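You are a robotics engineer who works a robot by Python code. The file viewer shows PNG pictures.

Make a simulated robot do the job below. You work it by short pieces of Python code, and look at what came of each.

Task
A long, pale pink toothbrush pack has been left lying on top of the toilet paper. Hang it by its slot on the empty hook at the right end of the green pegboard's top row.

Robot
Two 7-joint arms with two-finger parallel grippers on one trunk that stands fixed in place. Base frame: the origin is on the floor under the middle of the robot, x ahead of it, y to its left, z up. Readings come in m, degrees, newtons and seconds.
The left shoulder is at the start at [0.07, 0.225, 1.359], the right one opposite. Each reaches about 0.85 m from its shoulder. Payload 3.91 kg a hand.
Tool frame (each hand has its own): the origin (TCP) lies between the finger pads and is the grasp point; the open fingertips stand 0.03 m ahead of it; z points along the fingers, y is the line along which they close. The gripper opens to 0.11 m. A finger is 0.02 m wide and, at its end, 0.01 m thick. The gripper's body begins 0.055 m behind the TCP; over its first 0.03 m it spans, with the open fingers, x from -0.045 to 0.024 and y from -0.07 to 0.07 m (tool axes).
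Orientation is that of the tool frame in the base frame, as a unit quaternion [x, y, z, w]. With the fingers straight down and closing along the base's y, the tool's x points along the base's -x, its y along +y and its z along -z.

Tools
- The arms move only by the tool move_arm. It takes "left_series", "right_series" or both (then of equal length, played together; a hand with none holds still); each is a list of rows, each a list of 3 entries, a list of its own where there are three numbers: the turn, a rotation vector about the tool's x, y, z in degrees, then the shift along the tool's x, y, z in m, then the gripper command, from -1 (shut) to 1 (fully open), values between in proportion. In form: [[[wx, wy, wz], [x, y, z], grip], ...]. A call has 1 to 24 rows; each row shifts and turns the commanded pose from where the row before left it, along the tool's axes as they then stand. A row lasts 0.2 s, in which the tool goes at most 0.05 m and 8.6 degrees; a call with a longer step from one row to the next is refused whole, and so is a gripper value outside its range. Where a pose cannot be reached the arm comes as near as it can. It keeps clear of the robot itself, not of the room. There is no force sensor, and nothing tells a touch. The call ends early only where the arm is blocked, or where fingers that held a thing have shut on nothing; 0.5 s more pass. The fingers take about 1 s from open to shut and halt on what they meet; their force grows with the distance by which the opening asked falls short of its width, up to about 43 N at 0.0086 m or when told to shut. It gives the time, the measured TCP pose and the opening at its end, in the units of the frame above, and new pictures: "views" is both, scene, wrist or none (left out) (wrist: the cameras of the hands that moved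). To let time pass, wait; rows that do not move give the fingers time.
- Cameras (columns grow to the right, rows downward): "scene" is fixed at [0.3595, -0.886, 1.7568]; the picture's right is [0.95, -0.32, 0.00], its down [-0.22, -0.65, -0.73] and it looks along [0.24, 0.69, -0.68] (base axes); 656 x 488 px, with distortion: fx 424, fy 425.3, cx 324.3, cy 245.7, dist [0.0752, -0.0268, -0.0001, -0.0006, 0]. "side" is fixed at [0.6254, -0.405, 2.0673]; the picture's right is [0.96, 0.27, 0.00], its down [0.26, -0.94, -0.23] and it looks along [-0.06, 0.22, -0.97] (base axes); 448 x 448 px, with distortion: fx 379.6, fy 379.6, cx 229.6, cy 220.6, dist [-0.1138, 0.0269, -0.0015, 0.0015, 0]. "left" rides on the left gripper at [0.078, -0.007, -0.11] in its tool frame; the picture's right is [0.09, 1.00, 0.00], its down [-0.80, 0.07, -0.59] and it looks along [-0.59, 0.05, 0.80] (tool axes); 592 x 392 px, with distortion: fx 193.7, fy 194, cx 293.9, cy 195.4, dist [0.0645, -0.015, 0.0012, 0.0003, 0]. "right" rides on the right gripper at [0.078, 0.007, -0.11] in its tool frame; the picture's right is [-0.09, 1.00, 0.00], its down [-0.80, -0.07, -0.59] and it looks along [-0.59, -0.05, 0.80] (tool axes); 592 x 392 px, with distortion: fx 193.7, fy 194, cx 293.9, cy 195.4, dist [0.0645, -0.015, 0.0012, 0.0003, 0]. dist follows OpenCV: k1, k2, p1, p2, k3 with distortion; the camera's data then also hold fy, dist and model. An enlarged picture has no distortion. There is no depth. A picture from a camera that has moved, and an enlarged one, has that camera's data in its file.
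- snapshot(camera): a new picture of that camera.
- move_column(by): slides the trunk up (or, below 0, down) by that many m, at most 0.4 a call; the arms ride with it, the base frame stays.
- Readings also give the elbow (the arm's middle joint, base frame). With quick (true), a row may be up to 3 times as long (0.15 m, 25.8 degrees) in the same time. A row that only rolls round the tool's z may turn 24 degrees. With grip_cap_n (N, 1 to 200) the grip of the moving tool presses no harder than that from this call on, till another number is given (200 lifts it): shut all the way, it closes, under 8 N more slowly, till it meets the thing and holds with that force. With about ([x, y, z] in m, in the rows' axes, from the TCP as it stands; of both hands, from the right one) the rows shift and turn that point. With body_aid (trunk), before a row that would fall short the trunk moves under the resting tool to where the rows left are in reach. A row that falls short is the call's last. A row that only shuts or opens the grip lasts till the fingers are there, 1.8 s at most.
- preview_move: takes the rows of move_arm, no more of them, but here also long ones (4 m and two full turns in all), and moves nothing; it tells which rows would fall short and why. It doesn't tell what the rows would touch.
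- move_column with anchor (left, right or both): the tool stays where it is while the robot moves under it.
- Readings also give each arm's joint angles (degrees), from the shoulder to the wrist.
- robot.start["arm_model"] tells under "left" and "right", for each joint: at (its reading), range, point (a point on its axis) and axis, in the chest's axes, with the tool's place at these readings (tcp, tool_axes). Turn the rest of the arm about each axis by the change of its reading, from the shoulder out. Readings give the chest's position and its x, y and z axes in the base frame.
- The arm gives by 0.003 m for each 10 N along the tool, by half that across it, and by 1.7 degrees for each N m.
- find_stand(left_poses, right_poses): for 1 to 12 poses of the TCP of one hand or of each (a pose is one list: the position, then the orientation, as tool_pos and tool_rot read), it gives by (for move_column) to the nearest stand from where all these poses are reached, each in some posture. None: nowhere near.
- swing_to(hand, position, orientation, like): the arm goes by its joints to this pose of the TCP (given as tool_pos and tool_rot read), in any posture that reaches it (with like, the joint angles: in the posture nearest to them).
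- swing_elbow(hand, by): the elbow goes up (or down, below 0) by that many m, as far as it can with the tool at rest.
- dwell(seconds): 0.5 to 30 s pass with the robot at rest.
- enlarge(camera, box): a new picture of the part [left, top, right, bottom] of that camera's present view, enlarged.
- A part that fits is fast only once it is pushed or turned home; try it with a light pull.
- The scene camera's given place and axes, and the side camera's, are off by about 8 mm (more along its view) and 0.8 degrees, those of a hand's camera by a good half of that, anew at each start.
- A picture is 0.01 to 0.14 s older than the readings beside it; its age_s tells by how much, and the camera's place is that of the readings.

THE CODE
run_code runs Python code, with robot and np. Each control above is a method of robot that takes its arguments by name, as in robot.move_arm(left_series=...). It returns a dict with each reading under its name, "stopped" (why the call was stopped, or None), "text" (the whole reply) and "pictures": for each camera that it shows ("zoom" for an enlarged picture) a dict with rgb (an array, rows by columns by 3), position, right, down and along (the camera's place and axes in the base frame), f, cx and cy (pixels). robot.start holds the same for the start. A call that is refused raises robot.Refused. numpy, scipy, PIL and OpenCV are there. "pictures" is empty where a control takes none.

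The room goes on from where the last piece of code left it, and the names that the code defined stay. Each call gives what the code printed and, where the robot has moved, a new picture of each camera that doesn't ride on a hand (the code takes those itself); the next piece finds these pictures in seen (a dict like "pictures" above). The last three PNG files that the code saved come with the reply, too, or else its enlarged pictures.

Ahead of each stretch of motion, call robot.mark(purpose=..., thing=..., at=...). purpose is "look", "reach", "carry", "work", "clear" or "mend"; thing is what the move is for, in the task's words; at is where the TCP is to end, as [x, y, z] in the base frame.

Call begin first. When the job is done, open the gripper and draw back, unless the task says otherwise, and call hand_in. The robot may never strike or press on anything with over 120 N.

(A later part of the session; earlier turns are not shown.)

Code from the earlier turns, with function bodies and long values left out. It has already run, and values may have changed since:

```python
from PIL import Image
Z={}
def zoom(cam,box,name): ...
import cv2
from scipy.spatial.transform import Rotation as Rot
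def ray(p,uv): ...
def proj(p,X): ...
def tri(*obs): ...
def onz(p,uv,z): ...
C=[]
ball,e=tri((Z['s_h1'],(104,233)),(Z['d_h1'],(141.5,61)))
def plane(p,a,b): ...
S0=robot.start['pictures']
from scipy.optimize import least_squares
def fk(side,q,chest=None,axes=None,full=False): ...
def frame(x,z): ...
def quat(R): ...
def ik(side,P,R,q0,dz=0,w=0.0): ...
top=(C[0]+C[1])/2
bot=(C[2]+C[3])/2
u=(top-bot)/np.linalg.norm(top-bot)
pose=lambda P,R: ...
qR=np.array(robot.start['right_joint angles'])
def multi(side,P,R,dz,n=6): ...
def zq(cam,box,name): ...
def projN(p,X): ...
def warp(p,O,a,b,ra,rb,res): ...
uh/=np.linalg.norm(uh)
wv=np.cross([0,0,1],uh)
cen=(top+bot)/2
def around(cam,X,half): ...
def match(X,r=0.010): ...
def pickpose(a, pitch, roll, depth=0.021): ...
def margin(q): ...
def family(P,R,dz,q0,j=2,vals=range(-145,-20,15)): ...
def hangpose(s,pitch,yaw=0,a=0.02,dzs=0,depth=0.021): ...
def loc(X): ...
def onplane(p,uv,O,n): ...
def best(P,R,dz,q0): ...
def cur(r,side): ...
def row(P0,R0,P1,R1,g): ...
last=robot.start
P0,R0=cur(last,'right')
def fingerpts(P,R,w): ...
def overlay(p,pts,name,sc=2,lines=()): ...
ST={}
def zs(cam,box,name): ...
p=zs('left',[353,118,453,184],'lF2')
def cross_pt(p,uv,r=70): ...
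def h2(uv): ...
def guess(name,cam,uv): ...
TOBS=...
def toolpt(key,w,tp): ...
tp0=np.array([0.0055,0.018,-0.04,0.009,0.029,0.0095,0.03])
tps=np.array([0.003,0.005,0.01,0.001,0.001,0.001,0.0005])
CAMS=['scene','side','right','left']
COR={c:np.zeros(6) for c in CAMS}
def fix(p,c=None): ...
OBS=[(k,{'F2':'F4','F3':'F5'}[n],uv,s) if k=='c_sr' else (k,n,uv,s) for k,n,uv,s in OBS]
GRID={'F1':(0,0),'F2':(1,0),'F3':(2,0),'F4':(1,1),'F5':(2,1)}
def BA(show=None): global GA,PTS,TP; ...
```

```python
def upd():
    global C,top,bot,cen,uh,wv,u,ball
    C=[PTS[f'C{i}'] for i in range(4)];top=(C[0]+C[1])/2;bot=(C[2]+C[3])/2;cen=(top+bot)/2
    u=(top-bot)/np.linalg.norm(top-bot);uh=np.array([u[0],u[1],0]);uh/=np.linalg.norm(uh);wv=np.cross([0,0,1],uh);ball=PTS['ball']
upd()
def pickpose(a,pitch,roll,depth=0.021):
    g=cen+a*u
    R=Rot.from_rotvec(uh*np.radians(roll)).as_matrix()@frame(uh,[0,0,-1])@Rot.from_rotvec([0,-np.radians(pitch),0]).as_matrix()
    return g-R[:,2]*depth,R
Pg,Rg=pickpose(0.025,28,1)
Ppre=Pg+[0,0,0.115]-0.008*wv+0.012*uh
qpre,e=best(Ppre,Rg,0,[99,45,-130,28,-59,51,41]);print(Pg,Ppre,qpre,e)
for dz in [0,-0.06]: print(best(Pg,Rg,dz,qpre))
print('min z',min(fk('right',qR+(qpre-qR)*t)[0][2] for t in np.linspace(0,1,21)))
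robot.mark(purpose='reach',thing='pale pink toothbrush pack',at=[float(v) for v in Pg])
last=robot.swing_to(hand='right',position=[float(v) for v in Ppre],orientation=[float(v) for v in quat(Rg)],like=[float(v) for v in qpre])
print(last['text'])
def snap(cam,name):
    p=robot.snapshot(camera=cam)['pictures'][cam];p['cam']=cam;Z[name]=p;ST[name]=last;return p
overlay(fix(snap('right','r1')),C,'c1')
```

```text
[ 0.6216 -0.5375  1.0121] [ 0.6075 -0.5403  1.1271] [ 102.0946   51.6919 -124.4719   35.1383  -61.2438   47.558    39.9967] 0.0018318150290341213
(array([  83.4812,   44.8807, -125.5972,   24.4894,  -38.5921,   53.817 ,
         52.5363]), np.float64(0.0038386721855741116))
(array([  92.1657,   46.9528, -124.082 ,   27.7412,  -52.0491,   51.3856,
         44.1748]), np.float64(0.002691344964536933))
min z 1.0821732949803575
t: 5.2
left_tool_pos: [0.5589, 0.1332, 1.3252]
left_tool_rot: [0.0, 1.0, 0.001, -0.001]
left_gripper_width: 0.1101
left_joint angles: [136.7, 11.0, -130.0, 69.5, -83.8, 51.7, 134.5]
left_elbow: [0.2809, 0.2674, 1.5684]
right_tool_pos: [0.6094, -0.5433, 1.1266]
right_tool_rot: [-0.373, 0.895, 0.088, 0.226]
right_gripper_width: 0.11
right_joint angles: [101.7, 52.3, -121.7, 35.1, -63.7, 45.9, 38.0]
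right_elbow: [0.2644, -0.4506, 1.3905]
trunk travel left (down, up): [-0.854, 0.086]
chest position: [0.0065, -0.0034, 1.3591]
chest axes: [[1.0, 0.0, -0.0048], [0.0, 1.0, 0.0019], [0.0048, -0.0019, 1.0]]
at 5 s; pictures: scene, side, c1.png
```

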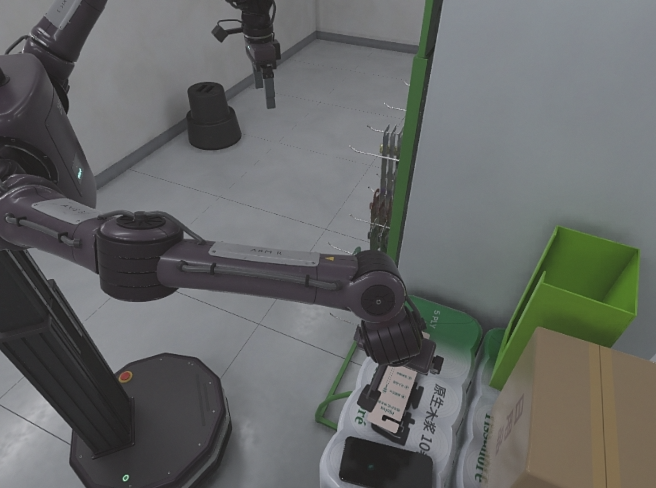

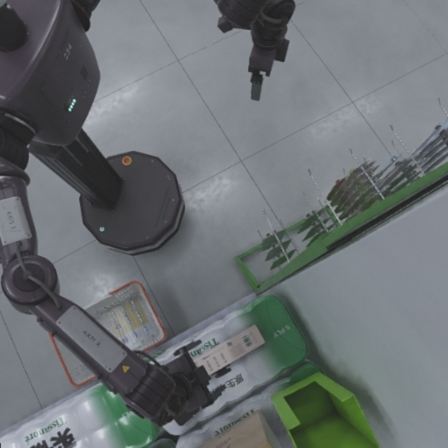

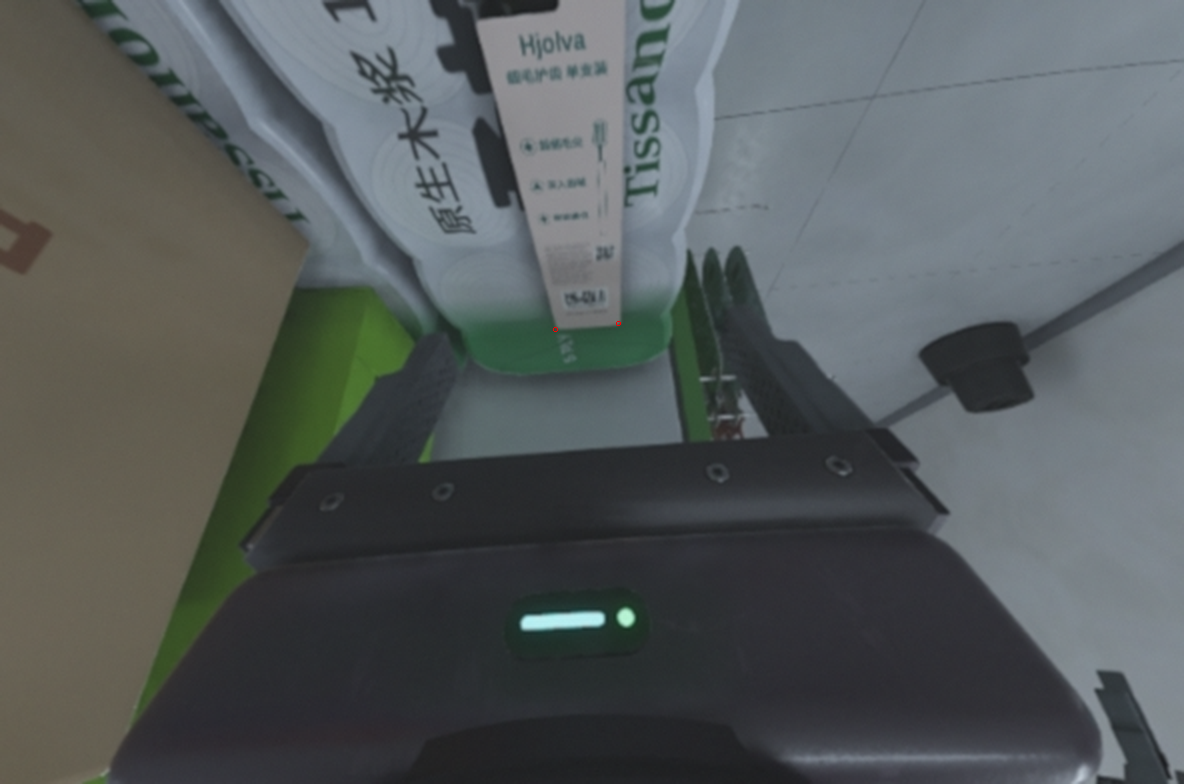

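```python
zs('right',[200,0,350,99],'r1_a');zs('right',[215,75,365,174],'r1_b')
def gray(I): return cv2.cvtColor(I,cv2.COLOR_RGB2GRAY)
def tmatch(ref,k,X,a,b,Xk=None,ak=None,bk=None,r=0.008,m=0.006,res=0.0001):
    Xk=X if Xk is None else Xk;ak=a if ak is None else ak;bk=b if bk is None else bk
    T=gray(warp(fix(Z[ref]),X,a,b,(-r,r),(-r,r),res));I=gray(warp(fix(Z[k]),Xk,ak,bk,(-r-m,r+m),(-r-m,r+m),res))
    s=cv2.matchTemplate(cv2.GaussianBlur(I,(0,0),2),cv2.GaussianBlur(T,(0,0),2),cv2.TM_CCOEFF_NORMED);_,mx,_,l=cv2.minMaxLoc(s)
    return projN(fix(Z[k]),Xk+(l[0]*res-m)*ak+(l[1]*res-m)*bk),mx
FE={'K1':(0.078,0.008,0),'K2':(0.075,-0.01,0),'K3':(0.045,0.014,0),'K4':(0.045,-0.014,0),'K5':(0,0.014,0),'K6':(-0.025,-0.015,0),'K7':(-0.075,-0.014,0),'K8':(-0.075,0.014,0),
    'T1':(0.08,-0.042,-0.017),'T2':(0.03,-0.042,-0.015),'T3':(0.0,-0.042,-0.014),'T4':(0.03,0.075,-0.015),'T5':(0,0.075,-0.014)}
def inside(p,uv,m=15): return m<uv[0]<p['rgb'].shape[1]-m and m<uv[1]<p['rgb'].shape[0]-m
for n,(a,b,dz) in FE.items():
    X=cen+a*u+b*wv+[0,0,dz];ob=[('d_pack',n,projN(fix(Z['d_pack']),X),0.7)]
    for k in ['s_pack','r1_a','r1_b']:
        if inside(Z[k],projN(fix(Z[k]),X),30):
            uv,mx=tmatch('d_pack',k,X,u,wv);print(n,k,round(mx,2),end='; ')
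            if mx>0.75: ob.append((k,n,uv,0.7 if k[0]=='s' else 1.2))
    if len(ob)>1: OBS+=ob
print();BA();upd()
P0,R0=cur(last,'right')
for cam,nm,h in[('scene','c_sr1',55),('side','c_dr1',40)]:
    c=proj(S0[cam],P0+R0@[0,0,-0.02]);zs(cam,[c[0]-h,c[1]-h,c[0]+h,c[1]+h],nm)
    overlay(fix(Z[nm]),[P0+R0@toolpt(k,0.11,TP) for k in['scrA','scrB','scrC','scrD','tipO','tipP']],'c_'+cam)
Image.fromarray(np.hstack([warp(fix(Z[k]),cen,-wv,-u,(-0.035,0.035),(-0.125,-0.06),0.000125) for k in['s_slot','d_slot']])).save('c3.png')
```

```text
K1 s_pack 0.96; K1 r1_a 0.96; K2 s_pack 0.96; K2 r1_a 0.96; K3 s_pack 0.96; K3 r1_a 0.97; K4 s_pack 0.94; K4 r1_a 0.96; K5 s_pack 0.96; K5 r1_b 0.97; K6 s_pack 0.94; K6 r1_b 0.96; K7 s_pack 0.9; K7 r1_b 0.96; K8 s_pack 0.91; K8 r1_b 0.95; T1 s_pack 0.97; T1 r1_a 0.99; T2 s_pack 0.93; T2 r1_a 0.92; T3 s_pack 0.98; T3 r1_b 0.97; T4 s_pack 0.97; T4 r1_a 0.97; T5 s_pack 0.99; T5 r1_b 0.99; 
scene [-0.0038 -0.0038  0.0051] [-0.222   0.3262  0.6773]
side [ 0.0024 -0.0039  0.0061] [ 0.2974  0.3149 -0.024 ]
right [ 0.0005  0.0031 -0.0008] [0.1373 0.5544 0.4786]
left [-0.0001 -0.0001  0.0008] [-0.0259  0.2072 -0.3759]
tp [ 0.0055  0.0169 -0.0491  0.0094  0.0294  0.0095  0.0299] grid [0.4722 0.4505 0.7923 0.7992] 45.39825630191316 cost 13.97494796764132 107
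C0 [ 0.5426 -0.5752  0.9953] [0.0009 0.0009 0.0017]
C1 [ 0.5824 -0.6151  0.9983] [0.001  0.0008 0.0017]
C2 [ 0.7081 -0.41    0.9902] [0.0011 0.001  0.002 ]
C3 [ 0.7486 -0.4488  0.9904] [0.0012 0.001  0.002 ]
H21 [ 0.6496 -0.0798  0.9655] [0.0011 0.001  0.0017]
H22 [0.7521 0.0079 0.9666] [0.0007 0.001  0.0014]
H31 [ 0.6582 -0.0748  0.6434] [0.0013 0.0014 0.0027]
H32 [ 0.7298 -0.009   0.6423] [0.0015 0.0016 0.0028]
K1 [ 0.5961 -0.5725  0.9981] [0.0006 0.0005 0.0012]
K2 [ 0.5856 -0.5577  0.9979] [0.0006 0.0006 0.0012]
K3 [ 0.6236 -0.5535  0.997 ] [0.0006 0.0006 0.0011]
K4 [ 0.6038 -0.5337  0.9969] [0.0006 0.0006 0.0011]
K5 [ 0.6552 -0.5218  0.9955] [0.0006 0.0006 0.001 ]
K6 [ 0.6524 -0.4838  0.9946] [0.0006 0.0006 0.001 ]
K7 [ 0.6883 -0.4492  0.9931] [0.0006 0.0007 0.0009]
K8 [ 0.7081 -0.469   0.9932] [0.0006 0.0006 0.0009]
T1 [ 0.5595 -0.5388  0.9805] [0.0005 0.0006 0.0012]
T2 [ 0.5946 -0.5035  0.9806] [0.0005 0.0006 0.0011]
T3 [ 0.6158 -0.4823  0.9813] [0.0006 0.0006 0.001 ]
T4 [ 0.6771 -0.586   0.9813] [0.0007 0.0005 0.001 ]
T5 [ 0.6981 -0.5647  0.9823] [0.0007 0.0005 0.001 ]
ball [ 0.7242 -0.0294  1.2183] [0.0005 0.0012 0.001 ]
at 5 s; pictures: c_scene.png, c_side.png, c3.png
```

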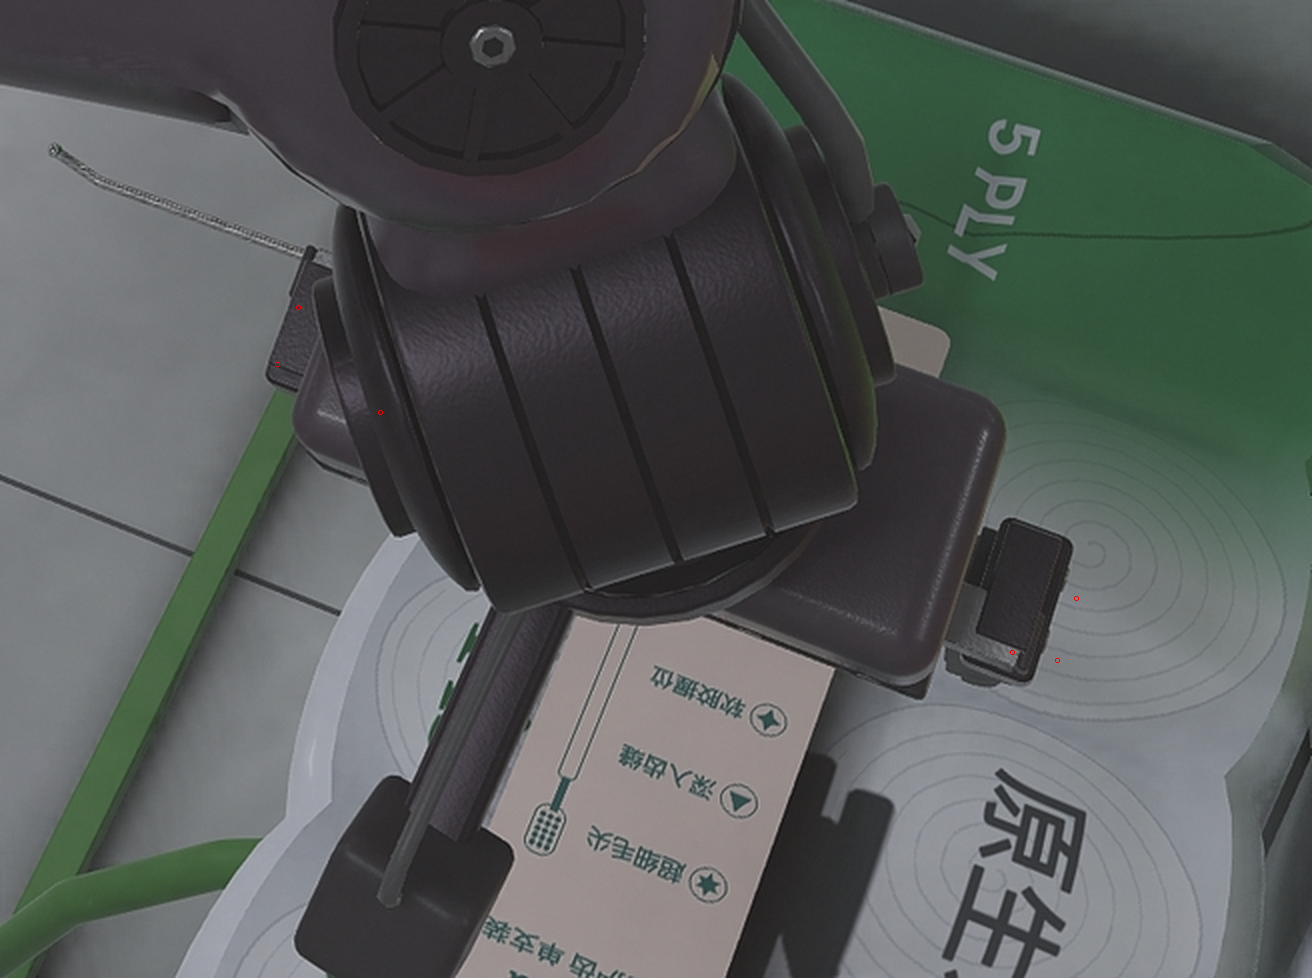

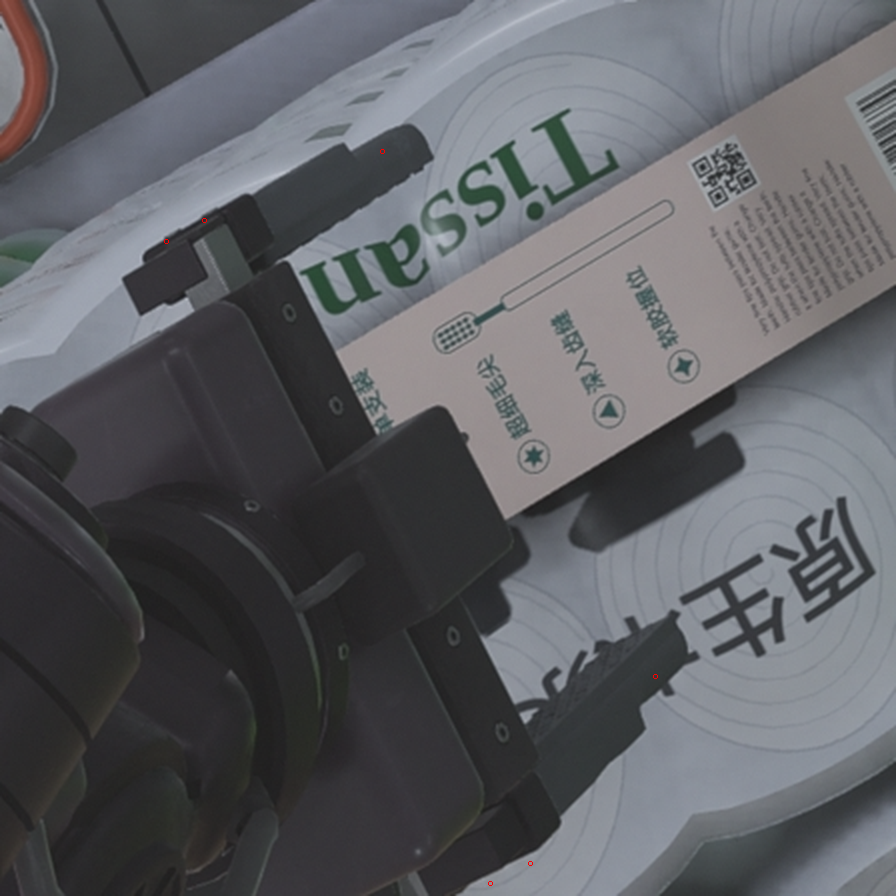

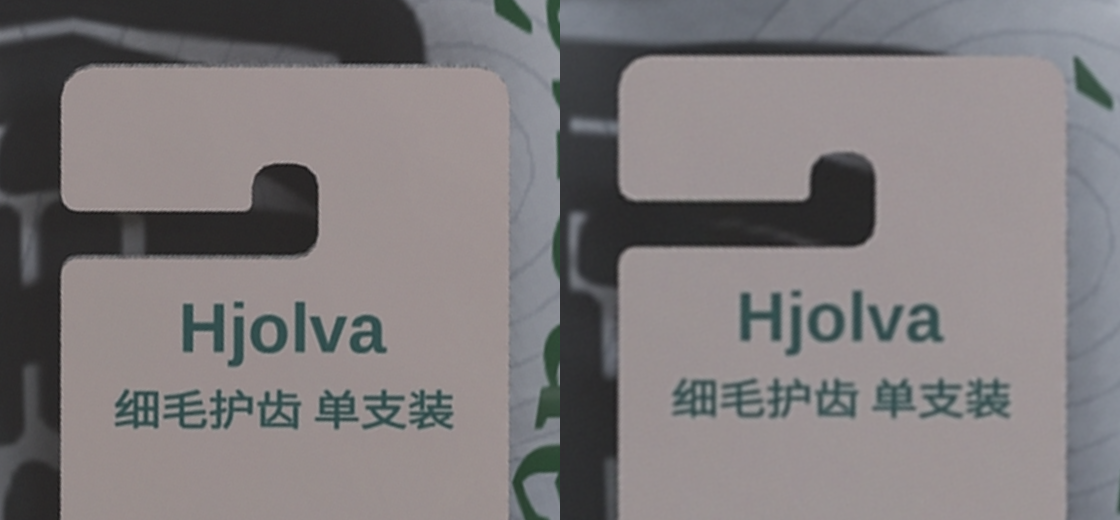

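```python
TOBS+=[('c_dr1','right','p-',h2((434,158)),2),('c_dr1','right','m-',h2((675,615)),2)]
import io,contextlib
buf=io.StringIO()
with contextlib.redirect_stdout(buf): BA()
print('\n'.join(l for l in buf.getvalue().splitlines() if l[:2] in('re','tp','K3','T2','ba','ri')))
upd()
K=np.array([PTS[f'K{i}'] for i in range(1,9)]);Kc=K.mean(0);nrm=np.linalg.svd(K-Kc)[2][2];nrm*=np.sign(nrm[2]);print(nrm)
cen=cen-nrm*((cen-Kc)@nrm);u=u-nrm*(u@nrm);u/=np.linalg.norm(u);wv=np.cross(nrm,u)
def edges(p,O,a,b,avals):
    out=[]
    for av in avals:
        I=warp(fix(p),O,b,a,(-0.034,0.034),(av-0.003,av+0.003),0.0001).astype(float).mean(0)
        s=I[:,0]-I[:,2]*0.8;g=np.gradient(cv2.GaussianBlur(s[None],(0,0),2)[0])
        l=np.argmax(g[20:110])+20;r=np.argmin(g[-110:-20])+len(g)-110
        out.append((av,l*1e-4-0.034,r*1e-4-0.034))
    return np.array(out)
for k,av in [('d_pack',[-0.1,-0.07,-0.04,0.0,0.06,0.08,0.105]),('r1_b',[-0.1,-0.07,-0.04,0]),('r1_a',[0.04,0.06,0.08])]:
    E=edges(Z[k],cen,u,wv,av);print(k,(E[:,1]+E[:,2])/2,E[:,2]-E[:,1])
PL,RL=cur(last,'left')
for pitch in [24,28]:
    Pg,Rg=pickpose(0.025,pitch,0,0.0215);print(Pg,min(p[2] for p in fingerpts(Pg,Rg,0.078)))
    print(robot.preview_move(right_series=[row(P0,R0,Pg,Rg,0.4)],left_series=[row(PL,RL,np.array([0.43,0.36,1.34]),RL,1)])['text'])
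    for dz in [0,-0.06]: print(best(Pg,Rg,dz,qpre))
```

```text
right [ 0.0005  0.0031 -0.0012] [0.1445 0.5279 0.4873]
tp [ 0.0055  0.0174 -0.0492  0.0096  0.0295  0.0095  0.0299] grid [0.4721 0.4503 0.792  0.7993] 45.376359774830654 cost 17.578945344565323 111
K3 [ 0.6232 -0.554   0.9976] [0.0005 0.0005 0.001 ]
T2 [ 0.5943 -0.5041  0.9812] [0.0005 0.0006 0.001 ]
ball [ 0.7241 -0.03    1.2184] [0.0005 0.0012 0.001 ]
res ('c_dr1', 'right', 'p-') [0.4872 2.5044]
[0.0213 0.0259 0.9994]
d_pack [-0.0002 -0.0003 -0.0003 -0.0003 -0.0005 -0.0006 -0.0005] [0.056  0.0559 0.0561 0.0561 0.056  0.056  0.0561]
r1_b [-0.0007 -0.0007 -0.0006 -0.0006] [0.056  0.0559 0.0557 0.0559]
r1_a [-0.0004 -0.0004 -0.0004] [0.0559 0.0559 0.0558]
[ 0.6213 -0.5365  1.0166] 0.9851012944833333
left hand would fall short: row 1 (row 1: joint 3, 5 at its end (1 is at the shoulder); short by 0.06 m and 0.0 degrees; another posture of the arm reaches the last pose; with body_aid the robot looks for a place from which the rows are in reach)
(array([  84.5007,   41.5287, -130.7812,   21.4567,  -40.8813,   56.0664,
         53.7135]), np.float64(0.008308830432767046))
(array([  92.9172,   42.7955, -130.1261,   23.829 ,  -53.9766,   54.6793,
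         45.1623]), np.float64(0.007293748728421405))
[ 0.6203 -0.5375  1.0159] 0.9847340271368936
left hand would fall short: row 1 (row 1: joint 3, 5 at its end (1 is at the shoulder); short by 0.06 m and 0.0 degrees; another posture of the arm reaches the last pose; with body_aid the robot looks for a place from which the rows are in reach)
(array([  83.883 ,   44.4575, -126.9946,   23.7357,  -38.6297,   55.7028,
         53.3715]), np.float64(0.004590144743065105))
(array([  92.5505,   46.1468, -125.9782,   26.534 ,  -52.2274,   53.7863,
         44.7861]), np.float64(0.0036025228249191277))
at 5 s; pictures: scene, side
```

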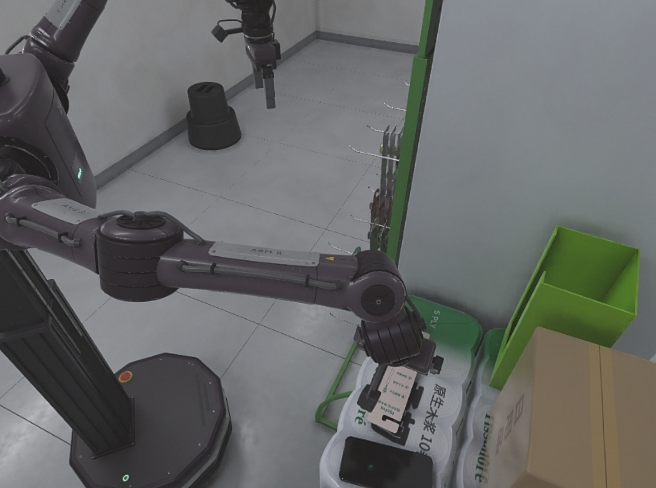

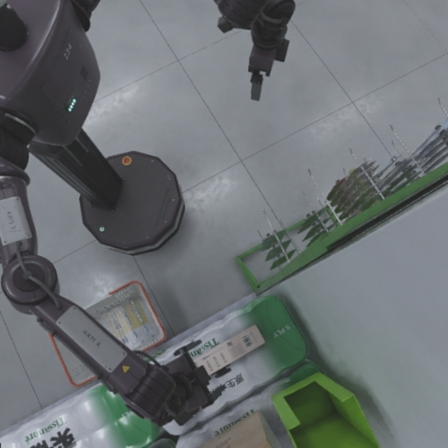

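```python
cen=cen-0.0005*wv
qL=np.array(last['left_joint angles'])
qL2=qL+[0,32,0,0,14,0,0];PL2,RL2=fk('left',qL2);print(PL2,RL2[:,2])
hd=np.array([np.sin(GA),-np.cos(GA),0]);hl=np.cross([0,0,1],hd)
SL=0.0972 # slot centre from the card's centre
Pg,Rg=pickpose(0.025,26,0,0.022)
Rc=np.c_[u,np.cross(-nrm,u),-nrm]   # card frame: x to top, z through the card away from hand
Rtc=Rg.T@Rc; St=Rg.T@(cen+SL*u-Pg);print(St,np.degrees(Rot.from_matrix(Rtc).as_rotvec()))
def hang(slot,yaw=0,lean=0):
    h=Rot.from_rotvec([0,0,np.radians(yaw)]).apply(hd)
    R=frame([0,0,1],h)@Rot.from_rotvec([0,-np.radians(lean),0]).as_matrix()@Rtc.T
    return slot-R@St,R
for yaw in [0,8,15]:
    W=[(P0,R0),(Pg,Rg),(Pg+[0,0,0.10]-0.03*wv,Rg)]
    Pa,Ra=hang(ball-0.05*hd,yaw)
    Rm=Rg@Rot.from_rotvec(Rot.from_matrix(Rg.T@Ra).as_rotvec()*0.55).as_matrix()
    W+=[(np.array([0.56,-0.2,1.2]),Rm),(Pa,Ra),hang(ball+0.07*hd,yaw),hang(ball-0.08*hd,yaw)]
    rs=[row(*W[i],*W[i+1],0.4) for i in range(len(W)-1)]
    ls=[row(PL,RL,PL2,RL2,1)]+[[[0,0,0],[0,0,0],1]]*(len(rs)-1)
    print(yaw,Pa,robot.preview_move(right_series=rs,left_series=ls)['text'])
```

```text
[0.594  0.2961 1.3423] [ 0.211  -0.4429 -0.8714]
[ 0.0638  0.     -0.0118] [ 0.1846 27.9146 -0.0449]
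0 [0.6748 0.0188 1.1565] right hand would fall short: row 4, 5, 6 (row 4: the arm would meet the robot's body; short by 0.094 m and 20.0 degrees; another posture of the arm reaches the last pose; with body_aid the robot looks for a place from which the rows are in reach)
8 [0.673  0.0168 1.1565] right hand would fall short: row 4, 5 (row 4: the arm would meet the robot's body; short by 0.058 m and 13.0 degrees; another posture of the arm reaches the last pose; with body_aid the robot looks for a place from which the rows are in reach)
15 [0.6717 0.0148 1.1565] right hand would fall short: row 4, 6 (row 4: the arm would meet the robot's body; short by 0.022 m and 5.0 degrees; another posture of the arm reaches the last pose; with body_aid the robot looks for a place from which the rows are in reach)
at 5 s; pictures: scene, side
```

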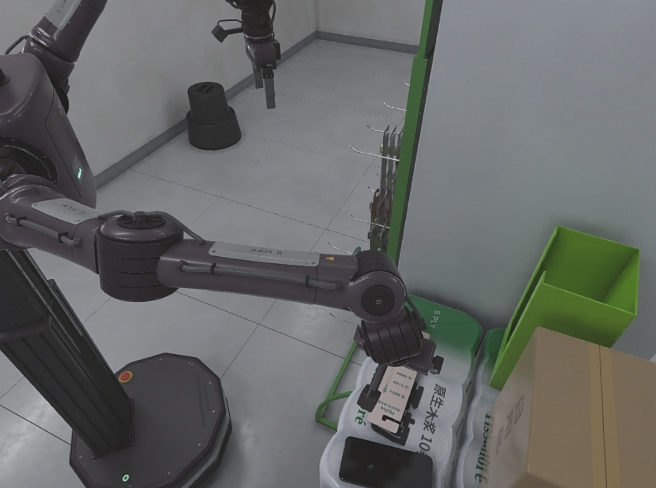

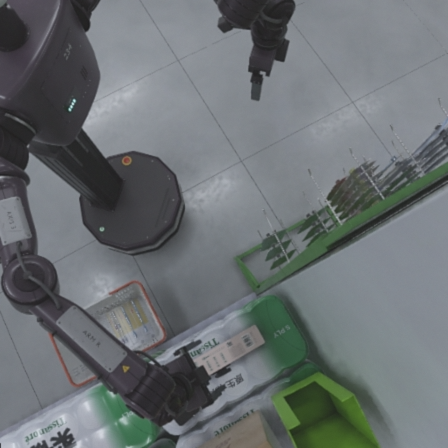

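```python
def test(yaw,left=None,off=np.zeros(3),lean=0,mid=np.array([0.56,-0.2,1.2]),fr=0.55):
    W=[(P0,R0),(Pg,Rg),(Pg+[0,0,0.10]-0.03*wv,Rg)]
    b=ball+off
    Pa,Ra=hang(b-0.04*hd,yaw,lean)
    Rm=Rg@Rot.from_rotvec(Rot.from_matrix(Rg.T@Ra).as_rotvec()*fr).as_matrix()
    W+=[(mid,Rm),(Pa,Ra),hang(b+0.07*hd,yaw,lean),hang(b-0.05*hd,yaw,lean)]
    rs=[row(*W[i],*W[i+1],0.1) for i in range(len(W)-1)]
    kw={}
    if left is not None: kw['left_series']=[row(PL,RL,*left,1)]+[[[0,0,0],[0,0,0],1]]*(len(rs)-1)
    return robot.preview_move(right_series=rs,**kw)['text'].replace('; with body_aid the robot looks for a place from which the rows are in reach','')
print('no left',test(0))
for d in [32,60]:
    L=fk('left',qL+[0,d,0,0,14,0,0]);print(d,L[0],test(0,L))
print('lower',test(0,None,np.array([0,0,-0.1])))
print('right',test(0,None,np.array([0.02,-0.1,0])))
for yaw in [0,8,15]:
    print(yaw,[robot.find_stand(right_poses=[pose(*hang(ball+s*hd,yaw))])['by'] for s in[-0.08,-0.04,0,0.04,0.07,0.1]])
```

```text
no left right hand would fall short: row 4, 5, 6 (row 4: the arm would meet the robot's body; short by 0.116 m and 25.0 degrees; another posture of the arm reaches the last pose)
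32 [0.594  0.2961 1.3423] right hand would fall short: row 4, 5, 6 (row 4: the arm would meet the robot's body; short by 0.094 m and 20.0 degrees; another posture of the arm reaches the last pose)
60 [0.5434 0.4512 1.2888] right hand would fall short: row 4, 5, 6 (row 4: the arm would meet the robot's body; short by 0.093 m and 20.0 degrees; another posture of the arm reaches the last pose)
lower right hand would fall short: row 4, 5, 6 (row 4: the arm would meet the other arm; short by 0.14 m and 26.0 degrees; another posture of the arm reaches the last pose)
right right hand would fall short: row 4, 5, 6 (row 4: the arm would meet the other arm; short by 0.072 m and 20.0 degrees; another posture of the arm reaches the last pose)
0 [0.0, 0.0, None, None, None, None]
8 [0.0, 0.0, 0.0, 0.0, -0.1, -0.1]
15 [0.0, 0.0, 0.0, 0.0, -0.1, -0.1]
at 5 s; pictures: scene, side
```

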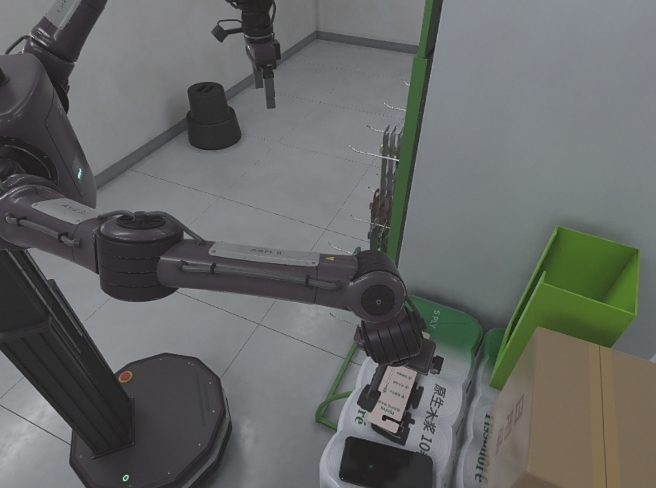

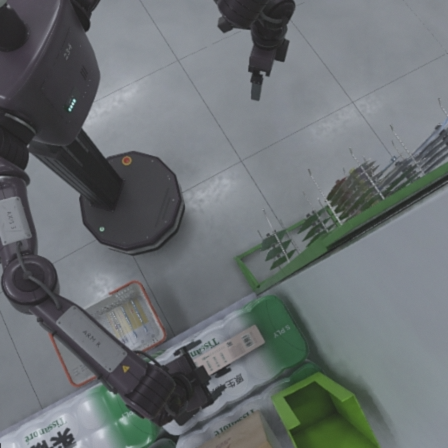

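```python
L=fk('left',qL+[0,45,0,0,14,0,0]);print(L[0])
for dz in [0,0.06]:
  for lean in [0,10,20]:
    for yaw in [0,10,20]:
        print(dz,lean,yaw,test(yaw,L,np.array([0,0,dz]),lean).replace('right hand would fall short: ','').replace('another posture of the arm reaches the last pose','AP'))
for lean,yaw in[(0,0),(10,10),(15,15)]:
  for s in[-0.04,0.07]:
    print(lean,yaw,s);family(*hang(ball+s*hd,yaw,lean),0,[76,-1,-70,49,-2,-94,-93],2,range(-140,-40,10))
```

```text
[0.577  0.3726 1.3244]
0 0 0 row 4, 5, 6 (row 4: the arm would meet the robot's body; short by 0.093 m and 20.0 degrees; AP)
0 0 10 row 4, 5 (row 4: the arm would meet the robot's body; short by 0.046 m and 10.0 degrees; AP)
0 0 20 every row is in reach
0 10 0 row 4, 5, 6 (row 4: the arm would meet the robot's body; short by 0.073 m and 15.0 degrees; the last pose is in reach with the trunk moved by 0.05 m)
0 10 10 row 4, 5 (row 4: the arm would meet the robot's body; short by 0.038 m and 8.0 degrees; the last pose is in reach with the trunk moved by 0.05 m)
0 10 20 every row is in reach
0 20 0 row 4, 5, 6 (row 4: the arm would meet the robot's body; short by 0.063 m and 12.0 degrees; no clear posture reaches the last pose from here; it does with the tool turned by [-2.0, -13.0, 7.0] degrees about the base axes)
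0 20 10 row 4, 5 (row 4: the arm would meet the robot's body; short by 0.025 m and 5.0 degrees; the last pose is in reach with the trunk moved by 0.05 m)
0 20 20 every row is in reach
0.06 0 0 row 4, 5, 6 (row 4: the arm would meet the robot's body; short by 0.105 m and 23.0 degrees; the last pose is in reach with the trunk moved by 0.05 m)
0.06 0 10 row 4, 5 (row 4: the arm would meet the robot's body; short by 0.047 m and 11.0 degrees; the last pose is in reach with the trunk moved by 0.05 m)
0.06 0 20 every row is in reach
0.06 10 0 row 4, 5, 6 (row 4: the arm would meet the robot's body; short by 0.082 m and 17.0 degrees; no clear posture reaches the last pose from here; it does with the tool turned by [-6.0, -24.0, 17.0] degrees about the base axes)
0.06 10 10 row 4, 5, 6 (row 4: the arm would meet the robot's body; short by 0.036 m and 7.0 degrees; no clear posture reaches the last pose from here; it does with the tool turned by [15.0, -10.0, 24.0] degrees about the base axes)
0.06 10 20 every row is in reach
0.06 20 0 row 4, 5, 6 (row 4: the arm would meet the robot's body; short by 0.064 m and 12.0 degrees; no clear posture reaches the last pose from here)
0.06 20 10 row 4, 5, 6 (row 4: the arm would meet the robot's body; short by 0.025 m and 5.0 degrees; no clear posture reaches the last pose from here; it does with the tool turned by [18.0, -13.0, 20.0] degrees about the base axes)
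0.06 20 20 every row is in reach
0 0 -0.04
    [  68.  -11.  -80.   46.   27.  -98. -108.] 12 [ 0.3408 -0.1455  1.2536]
    [ 69. -10. -70.  48. -19. -99. -69.] 13 [ 0.3457 -0.1531  1.2615]
0 0 0.07
    [ 83. -19. -80.  11. -41. -69. -50.] 4 [ 0.3451 -0.1072  1.3255]
    [  71.  -10.  -70.   31.   15.  -82. -104.] 13 [ 0.3478 -0.1521  1.2682]
    [  71.  -22.  -60.   12.   40.  -70. -129.] 1 [ 0.33   -0.0951  1.2795]
10 10 -0.04
    [  63.   -5.  -70.   60.   31.  -97. -122.] 18 [ 0.3384 -0.1782  1.2306]
    [ 63.  -4. -60.  63. -16. -97. -84.] 18 [ 0.3401 -0.1873  1.2313]
10 10 0.07
    [  96.  -22. -140.   22.  -67.   -2.   -3.] 1 [ 0.3431 -0.0987  1.3697]
    [  94.  -21. -130.   20.  -69.  -11.   -9.] 2 [ 0.3451 -0.103   1.3656]
15 15 -0.04
    [  59.   -2.  -60.   68.   13.  -97. -115.] 18 [ 0.3323 -0.1939  1.2142]
    [ 60.  -4. -50.  65. -33. -96. -77.] 19 [ 0.3356 -0.1876  1.2219]
15 15 0.07
    [ 104.  -16. -140.   38.  -63.    3.    0.] 7 [ 0.35   -0.1281  1.4112]
    [ 101.  -14. -130.   35.  -66.   -6.   -7.] 9 [ 0.3546 -0.137   1.4011]
    [  99.  -12. -120.   33.  -68.  -15.  -13.] 11 [ 0.3582 -0.1452  1.3916]
    [  61.   -2.  -50.   55.   15.  -84. -126.] 21 [ 0.3389 -0.2007  1.2256]
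at 5 s; pictures: scene, side
```

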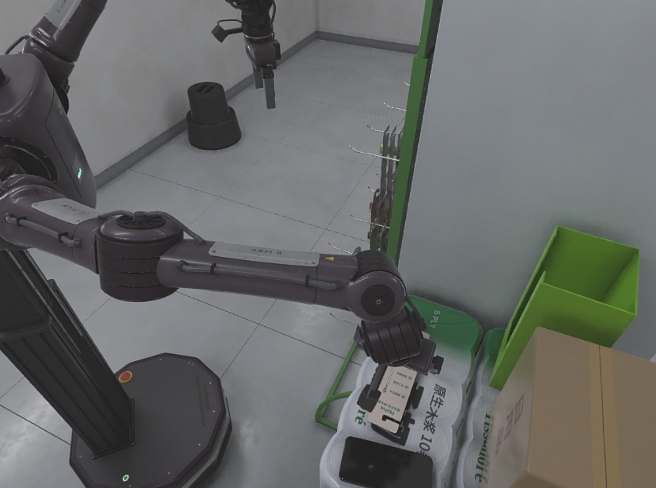

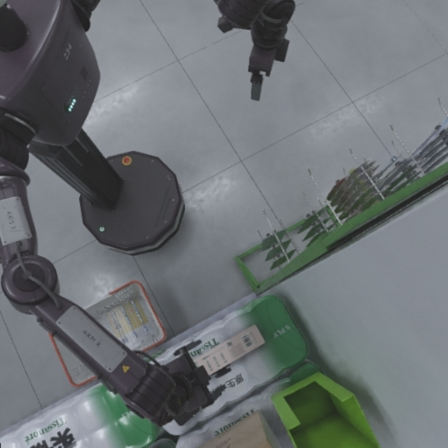

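```python
def ease(t): return t*t*(3-2*t)
def interp(Pa,Ra,Pb,Rb,t): return Pa+(Pb-Pa)*t,Ra@Rot.from_rotvec(Rot.from_matrix(Ra.T@Rb).as_rotvec()*t).as_matrix()
def rows_of(W,g):
    gs=g if hasattr(g,'__len__') else [g]*(len(W)-1)
    return [row(*W[i],*W[i+1],gs[i]) for i in range(len(W)-1)]
def line(Pa,Ra,Pb,Rb,n): return [interp(Pa,Ra,Pb,Rb,ease(i/n)) for i in range(n+1)]
gw=lambda w:2*w/0.11-1
P0,R0=cur(last,'right');print(Pg,min(p[2] for p in fingerpts(Pg,Rg,0.078)))
robot.mark(purpose='reach',thing='pale pink toothbrush pack',at=[float(v) for v in Pg])
last=robot.move_arm(right_series=rows_of(line(P0,R0,Pg,Rg,8),gw(0.078)))
print(last['text'])
P1,R1=cur(last,'right');print('err',P1-Pg,(P1-Pg)@wv,np.degrees(Rot.from_matrix(Rg.T@R1).as_rotvec()),[round(p[2],4) for p in fingerpts(P1,R1,0.078)])
def near(cam,X,h,nm):
    base=S0[cam] if cam in('scene','side') else robot.snapshot(camera=cam)['pictures'][cam]
    c=proj(base,X);H,Wd=base['rgb'].shape[:2];hv=h*H/Wd
    c=np.clip(c,[h,hv],[Wd-h,H-hv])
    return zs(cam,[c[0]-h,c[1]-hv,c[0]+h,c[1]+hv],nm)
KP=[PTS[f'K{i}'] for i in range(1,9)]
overlay(fix(near('right',cen+0.03*u,130,'r2')),KP+C,'c1')
overlay(fix(near('side',P1,45,'d2')),KP+C+fingerpts(P1,R1,last['right_gripper_width']),'c2')
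overlay(fix(near('left',P1,50,'l2')),KP+C,'c3')
```

```text
[ 0.6203 -0.5368  1.0167] 0.9853580928331209
t: 7.4
left_tool_pos: [0.5586, 0.1333, 1.3254]
left_tool_rot: [0.0, 1.0, 0.001, -0.001]
left_gripper_width: 0.1101
left_joint angles: [136.8, 11.0, -130.0, 69.5, -83.8, 51.7, 134.6]
left_elbow: [0.2809, 0.2674, 1.5684]
right_tool_pos: [0.6207, -0.536, 1.016]
right_tool_rot: [-0.375, 0.9, 0.084, 0.206]
right_gripper_width: 0.0781
right_joint angles: [83.6, 43.2, -121.6, 21.5, -49.0, 51.7, 44.3]
right_elbow: [0.2971, -0.4203, 1.325]
right joints allow a turn about the tool's z of: [130.0, -240.0]
trunk travel left (down, up): [-0.854, 0.086]
chest position: [0.0065, -0.0032, 1.3592]
chest axes: [[1.0, 0.0, -0.0048], [0.0, 1.0, 0.0018], [0.0048, -0.0018, 1.0]]
err [ 0.0004  0.0008 -0.0007] -0.0002613959585949821 [ 0.0692  0.2937 -0.2907] [np.float64(0.9934), np.float64(0.9935), np.float64(0.9848), np.float64(0.9848), np.float64(0.9932), np.float64(0.9931), np.float64(0.9845), np.float64(0.9845)]
at 7 s; pictures: scene, side, c1.png, c2.png, c3.png
```

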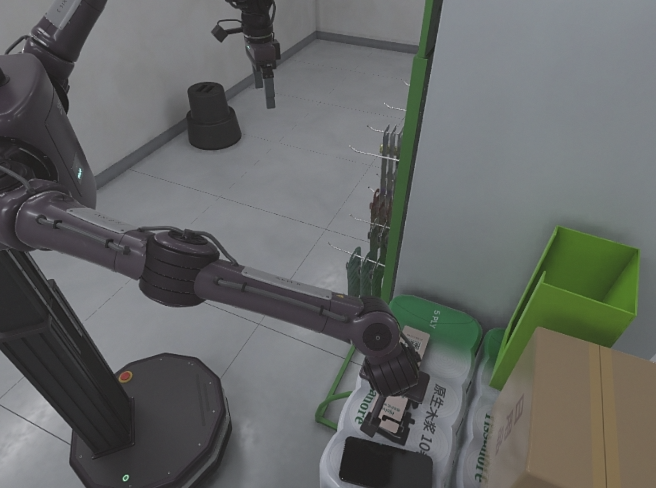

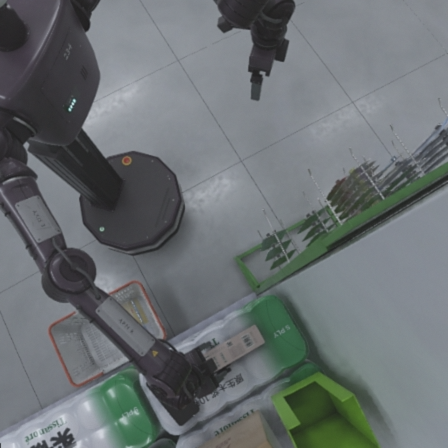

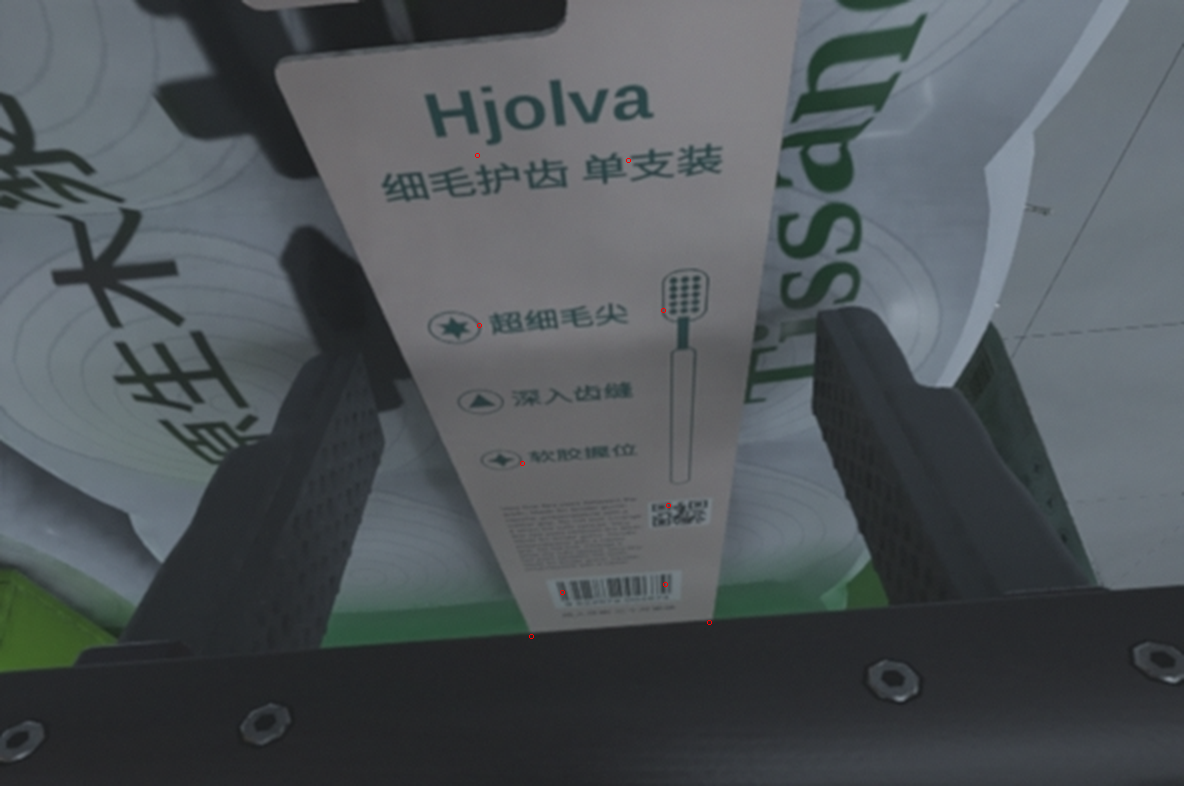

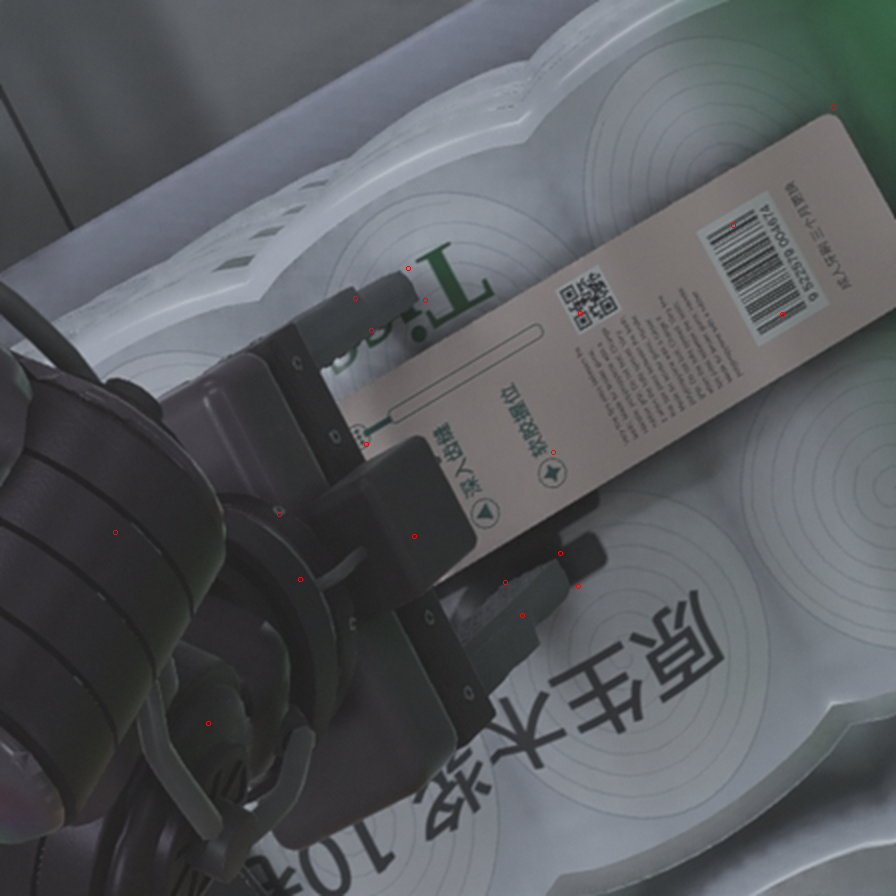

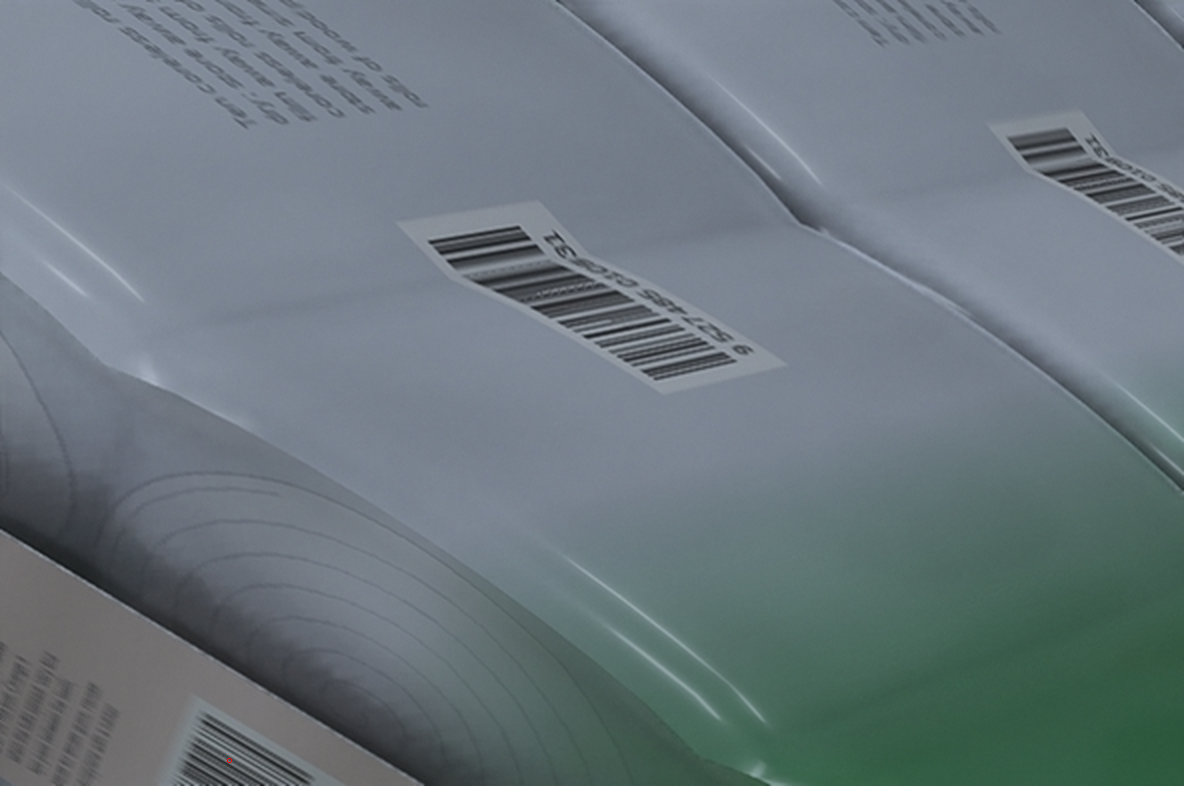

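```python
near('right',cen+0.09*u,80,'r2_s');near('right',cen+0.02*u,60,'r2_m');near('left',cen-0.08*u,50,'l2')
for n in FE:
    X=PTS[n]
    o=[o for o in OBS if o[0]=='d_pack' and o[1]==n][0];Xr=onplane(fix(Z['d_pack']),o[2],X,nrm)
    for k in ['r2_s','r2_m','l2']+(['r2'] if n in('T1','T4') else []):
        if inside(Z[k],projN(fix(Z[k]),X),30):
            uv,mx=tmatch('d_pack',k,Xr,u,wv);print(n,k,round(mx,2),uv-projN(fix(Z[k]),X))
            if mx>0.85: OBS.append((k,n,uv,2.0))
def BAq(keys=('re','tp','K3','K4','T2','ba','ri')):
    buf=io.StringIO()
    with contextlib.redirect_stdout(buf): BA()
    print('\n'.join(l for l in buf.getvalue().splitlines() if l[:2] in keys))
BAq()
for i in range(1,9):print(i,R1.T@(PTS[f'K{i}']-P1))
K=np.array([R1.T@(PTS[f'K{i}']-P1) for i in range(1,9)]);co=np.linalg.lstsq(np.c_[K[:,:2],np.ones(8)],K[:,2],rcond=None)[0];print('z=',co)
overlay(fix(Z['r2_s']),[cen+SL*u],'c1')
```

```text
K1 r2_s 0.96 [3.0184 7.9919]
K2 r2_s 0.94 [1.6385 8.1981]
K3 r2_m 0.89 [3.8531 5.4625]
K4 r2_m 0.89 [0.494  5.8293]
K5 r2_m 0.96 [2.5423 2.4933]
K6 r2_m 0.92 [1.05  1.862]
K7 l2 0.9 [15.5968 -3.4766]
K8 l2 0.83 [15.5299 -3.1588]
T1 r2_s 0.57 [-19.0647  12.9291]
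T2 r2_s 0.76 [-0.5995  3.7871]
T2 r2_m 0.76 [-0.7023  4.6191]
T3 r2_m 0.81 [-20.7552   6.0264]
T4 r2 0.9 [2.6064 1.8294]
right [ 0.0006  0.0026 -0.0006] [0.0376 0.5124 0.546 ]
tp [ 0.0055  0.0177 -0.0486  0.0099  0.0298  0.0095  0.0302] grid [0.4749 0.4503 0.7911 0.7997] 45.324784347138575 cost 25.65498919683599 127
K3 [ 0.6229 -0.5537  0.9982] [0.0005 0.0005 0.0008]
K4 [ 0.6034 -0.5342  0.9982] [0.0005 0.0005 0.0008]
T2 [ 0.5944 -0.5039  0.9815] [0.0005 0.0005 0.001 ]
ball [ 0.7242 -0.0305  1.2184] [0.0005 0.0011 0.001 ]
res ('c_dr1', 'right', 'p-') [0.7254 2.6449]
1 [ 0.0465 -0.0079 -0.0045]
2 [ 0.0438  0.0097 -0.0031]
3 [ 0.0176 -0.014   0.0113]
4 [0.0175 0.0136 0.0113]
5 [-0.0219 -0.0142  0.0324]
6 [-0.0441  0.0143  0.0441]
7 [-0.0883  0.0132  0.0672]
8 [-0.0881 -0.0147  0.0669]
z= [-0.5308 -0.0001  0.0204]
at 7 s; pictures: c1.png
```

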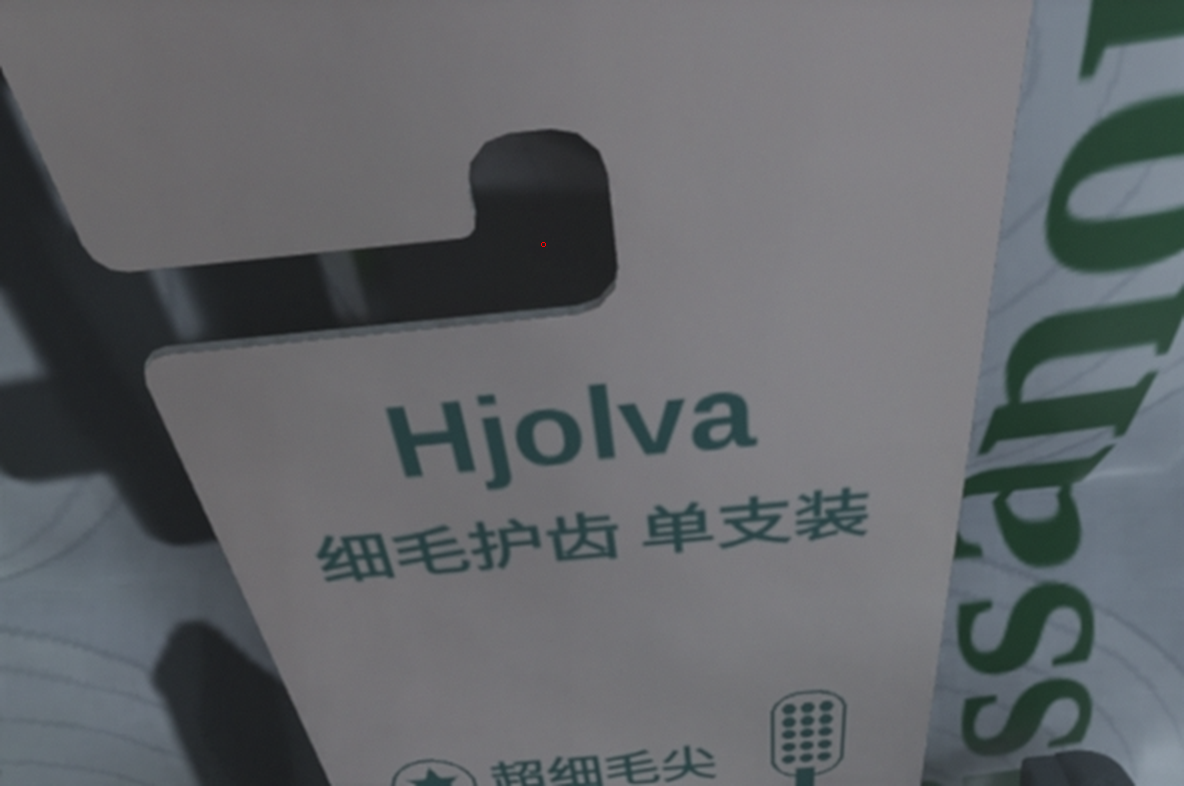

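```python
last=robot.move_arm(right_series=[[[0,0,0],[0,0,0],-1]],grip_cap_n=15)
print(last['text'])
P1,R1=cur(last,'right')
overlay(fix(near('right',cen+0.03*u,170,'r3')),KP+C,'c1')
overlay(fix(near('right',cen+0.09*u,80,'r3_s')),[cen+SL*u],'c2')
```

```text
t: 10.1
left_tool_pos: [0.5588, 0.1336, 1.3252]
left_tool_rot: [0.0, 1.0, 0.001, -0.001]
left_gripper_width: 0.1101
left_joint angles: [136.8, 11.0, -130.0, 69.5, -83.8, 51.7, 134.6]
left_elbow: [0.2809, 0.2674, 1.5684]
right_tool_pos: [0.6206, -0.536, 1.0163]
right_tool_rot: [-0.374, 0.9, 0.084, 0.207]
right_gripper_width: 0.0555
right_joint angles: [83.6, 43.4, -121.2, 21.7, -49.3, 51.3, 43.9]
right_elbow: [0.2976, -0.4193, 1.3209]
right joints allow a turn about the tool's z of: [130.0, -240.0]
trunk travel left (down, up): [-0.854, 0.086]
chest position: [0.0066, -0.003, 1.3592]
chest axes: [[1.0, 0.0, -0.0049], [0.0, 1.0, 0.0016], [0.0049, -0.0016, 1.0]]
at 10 s; pictures: scene, side, c1.png, c2.png
```

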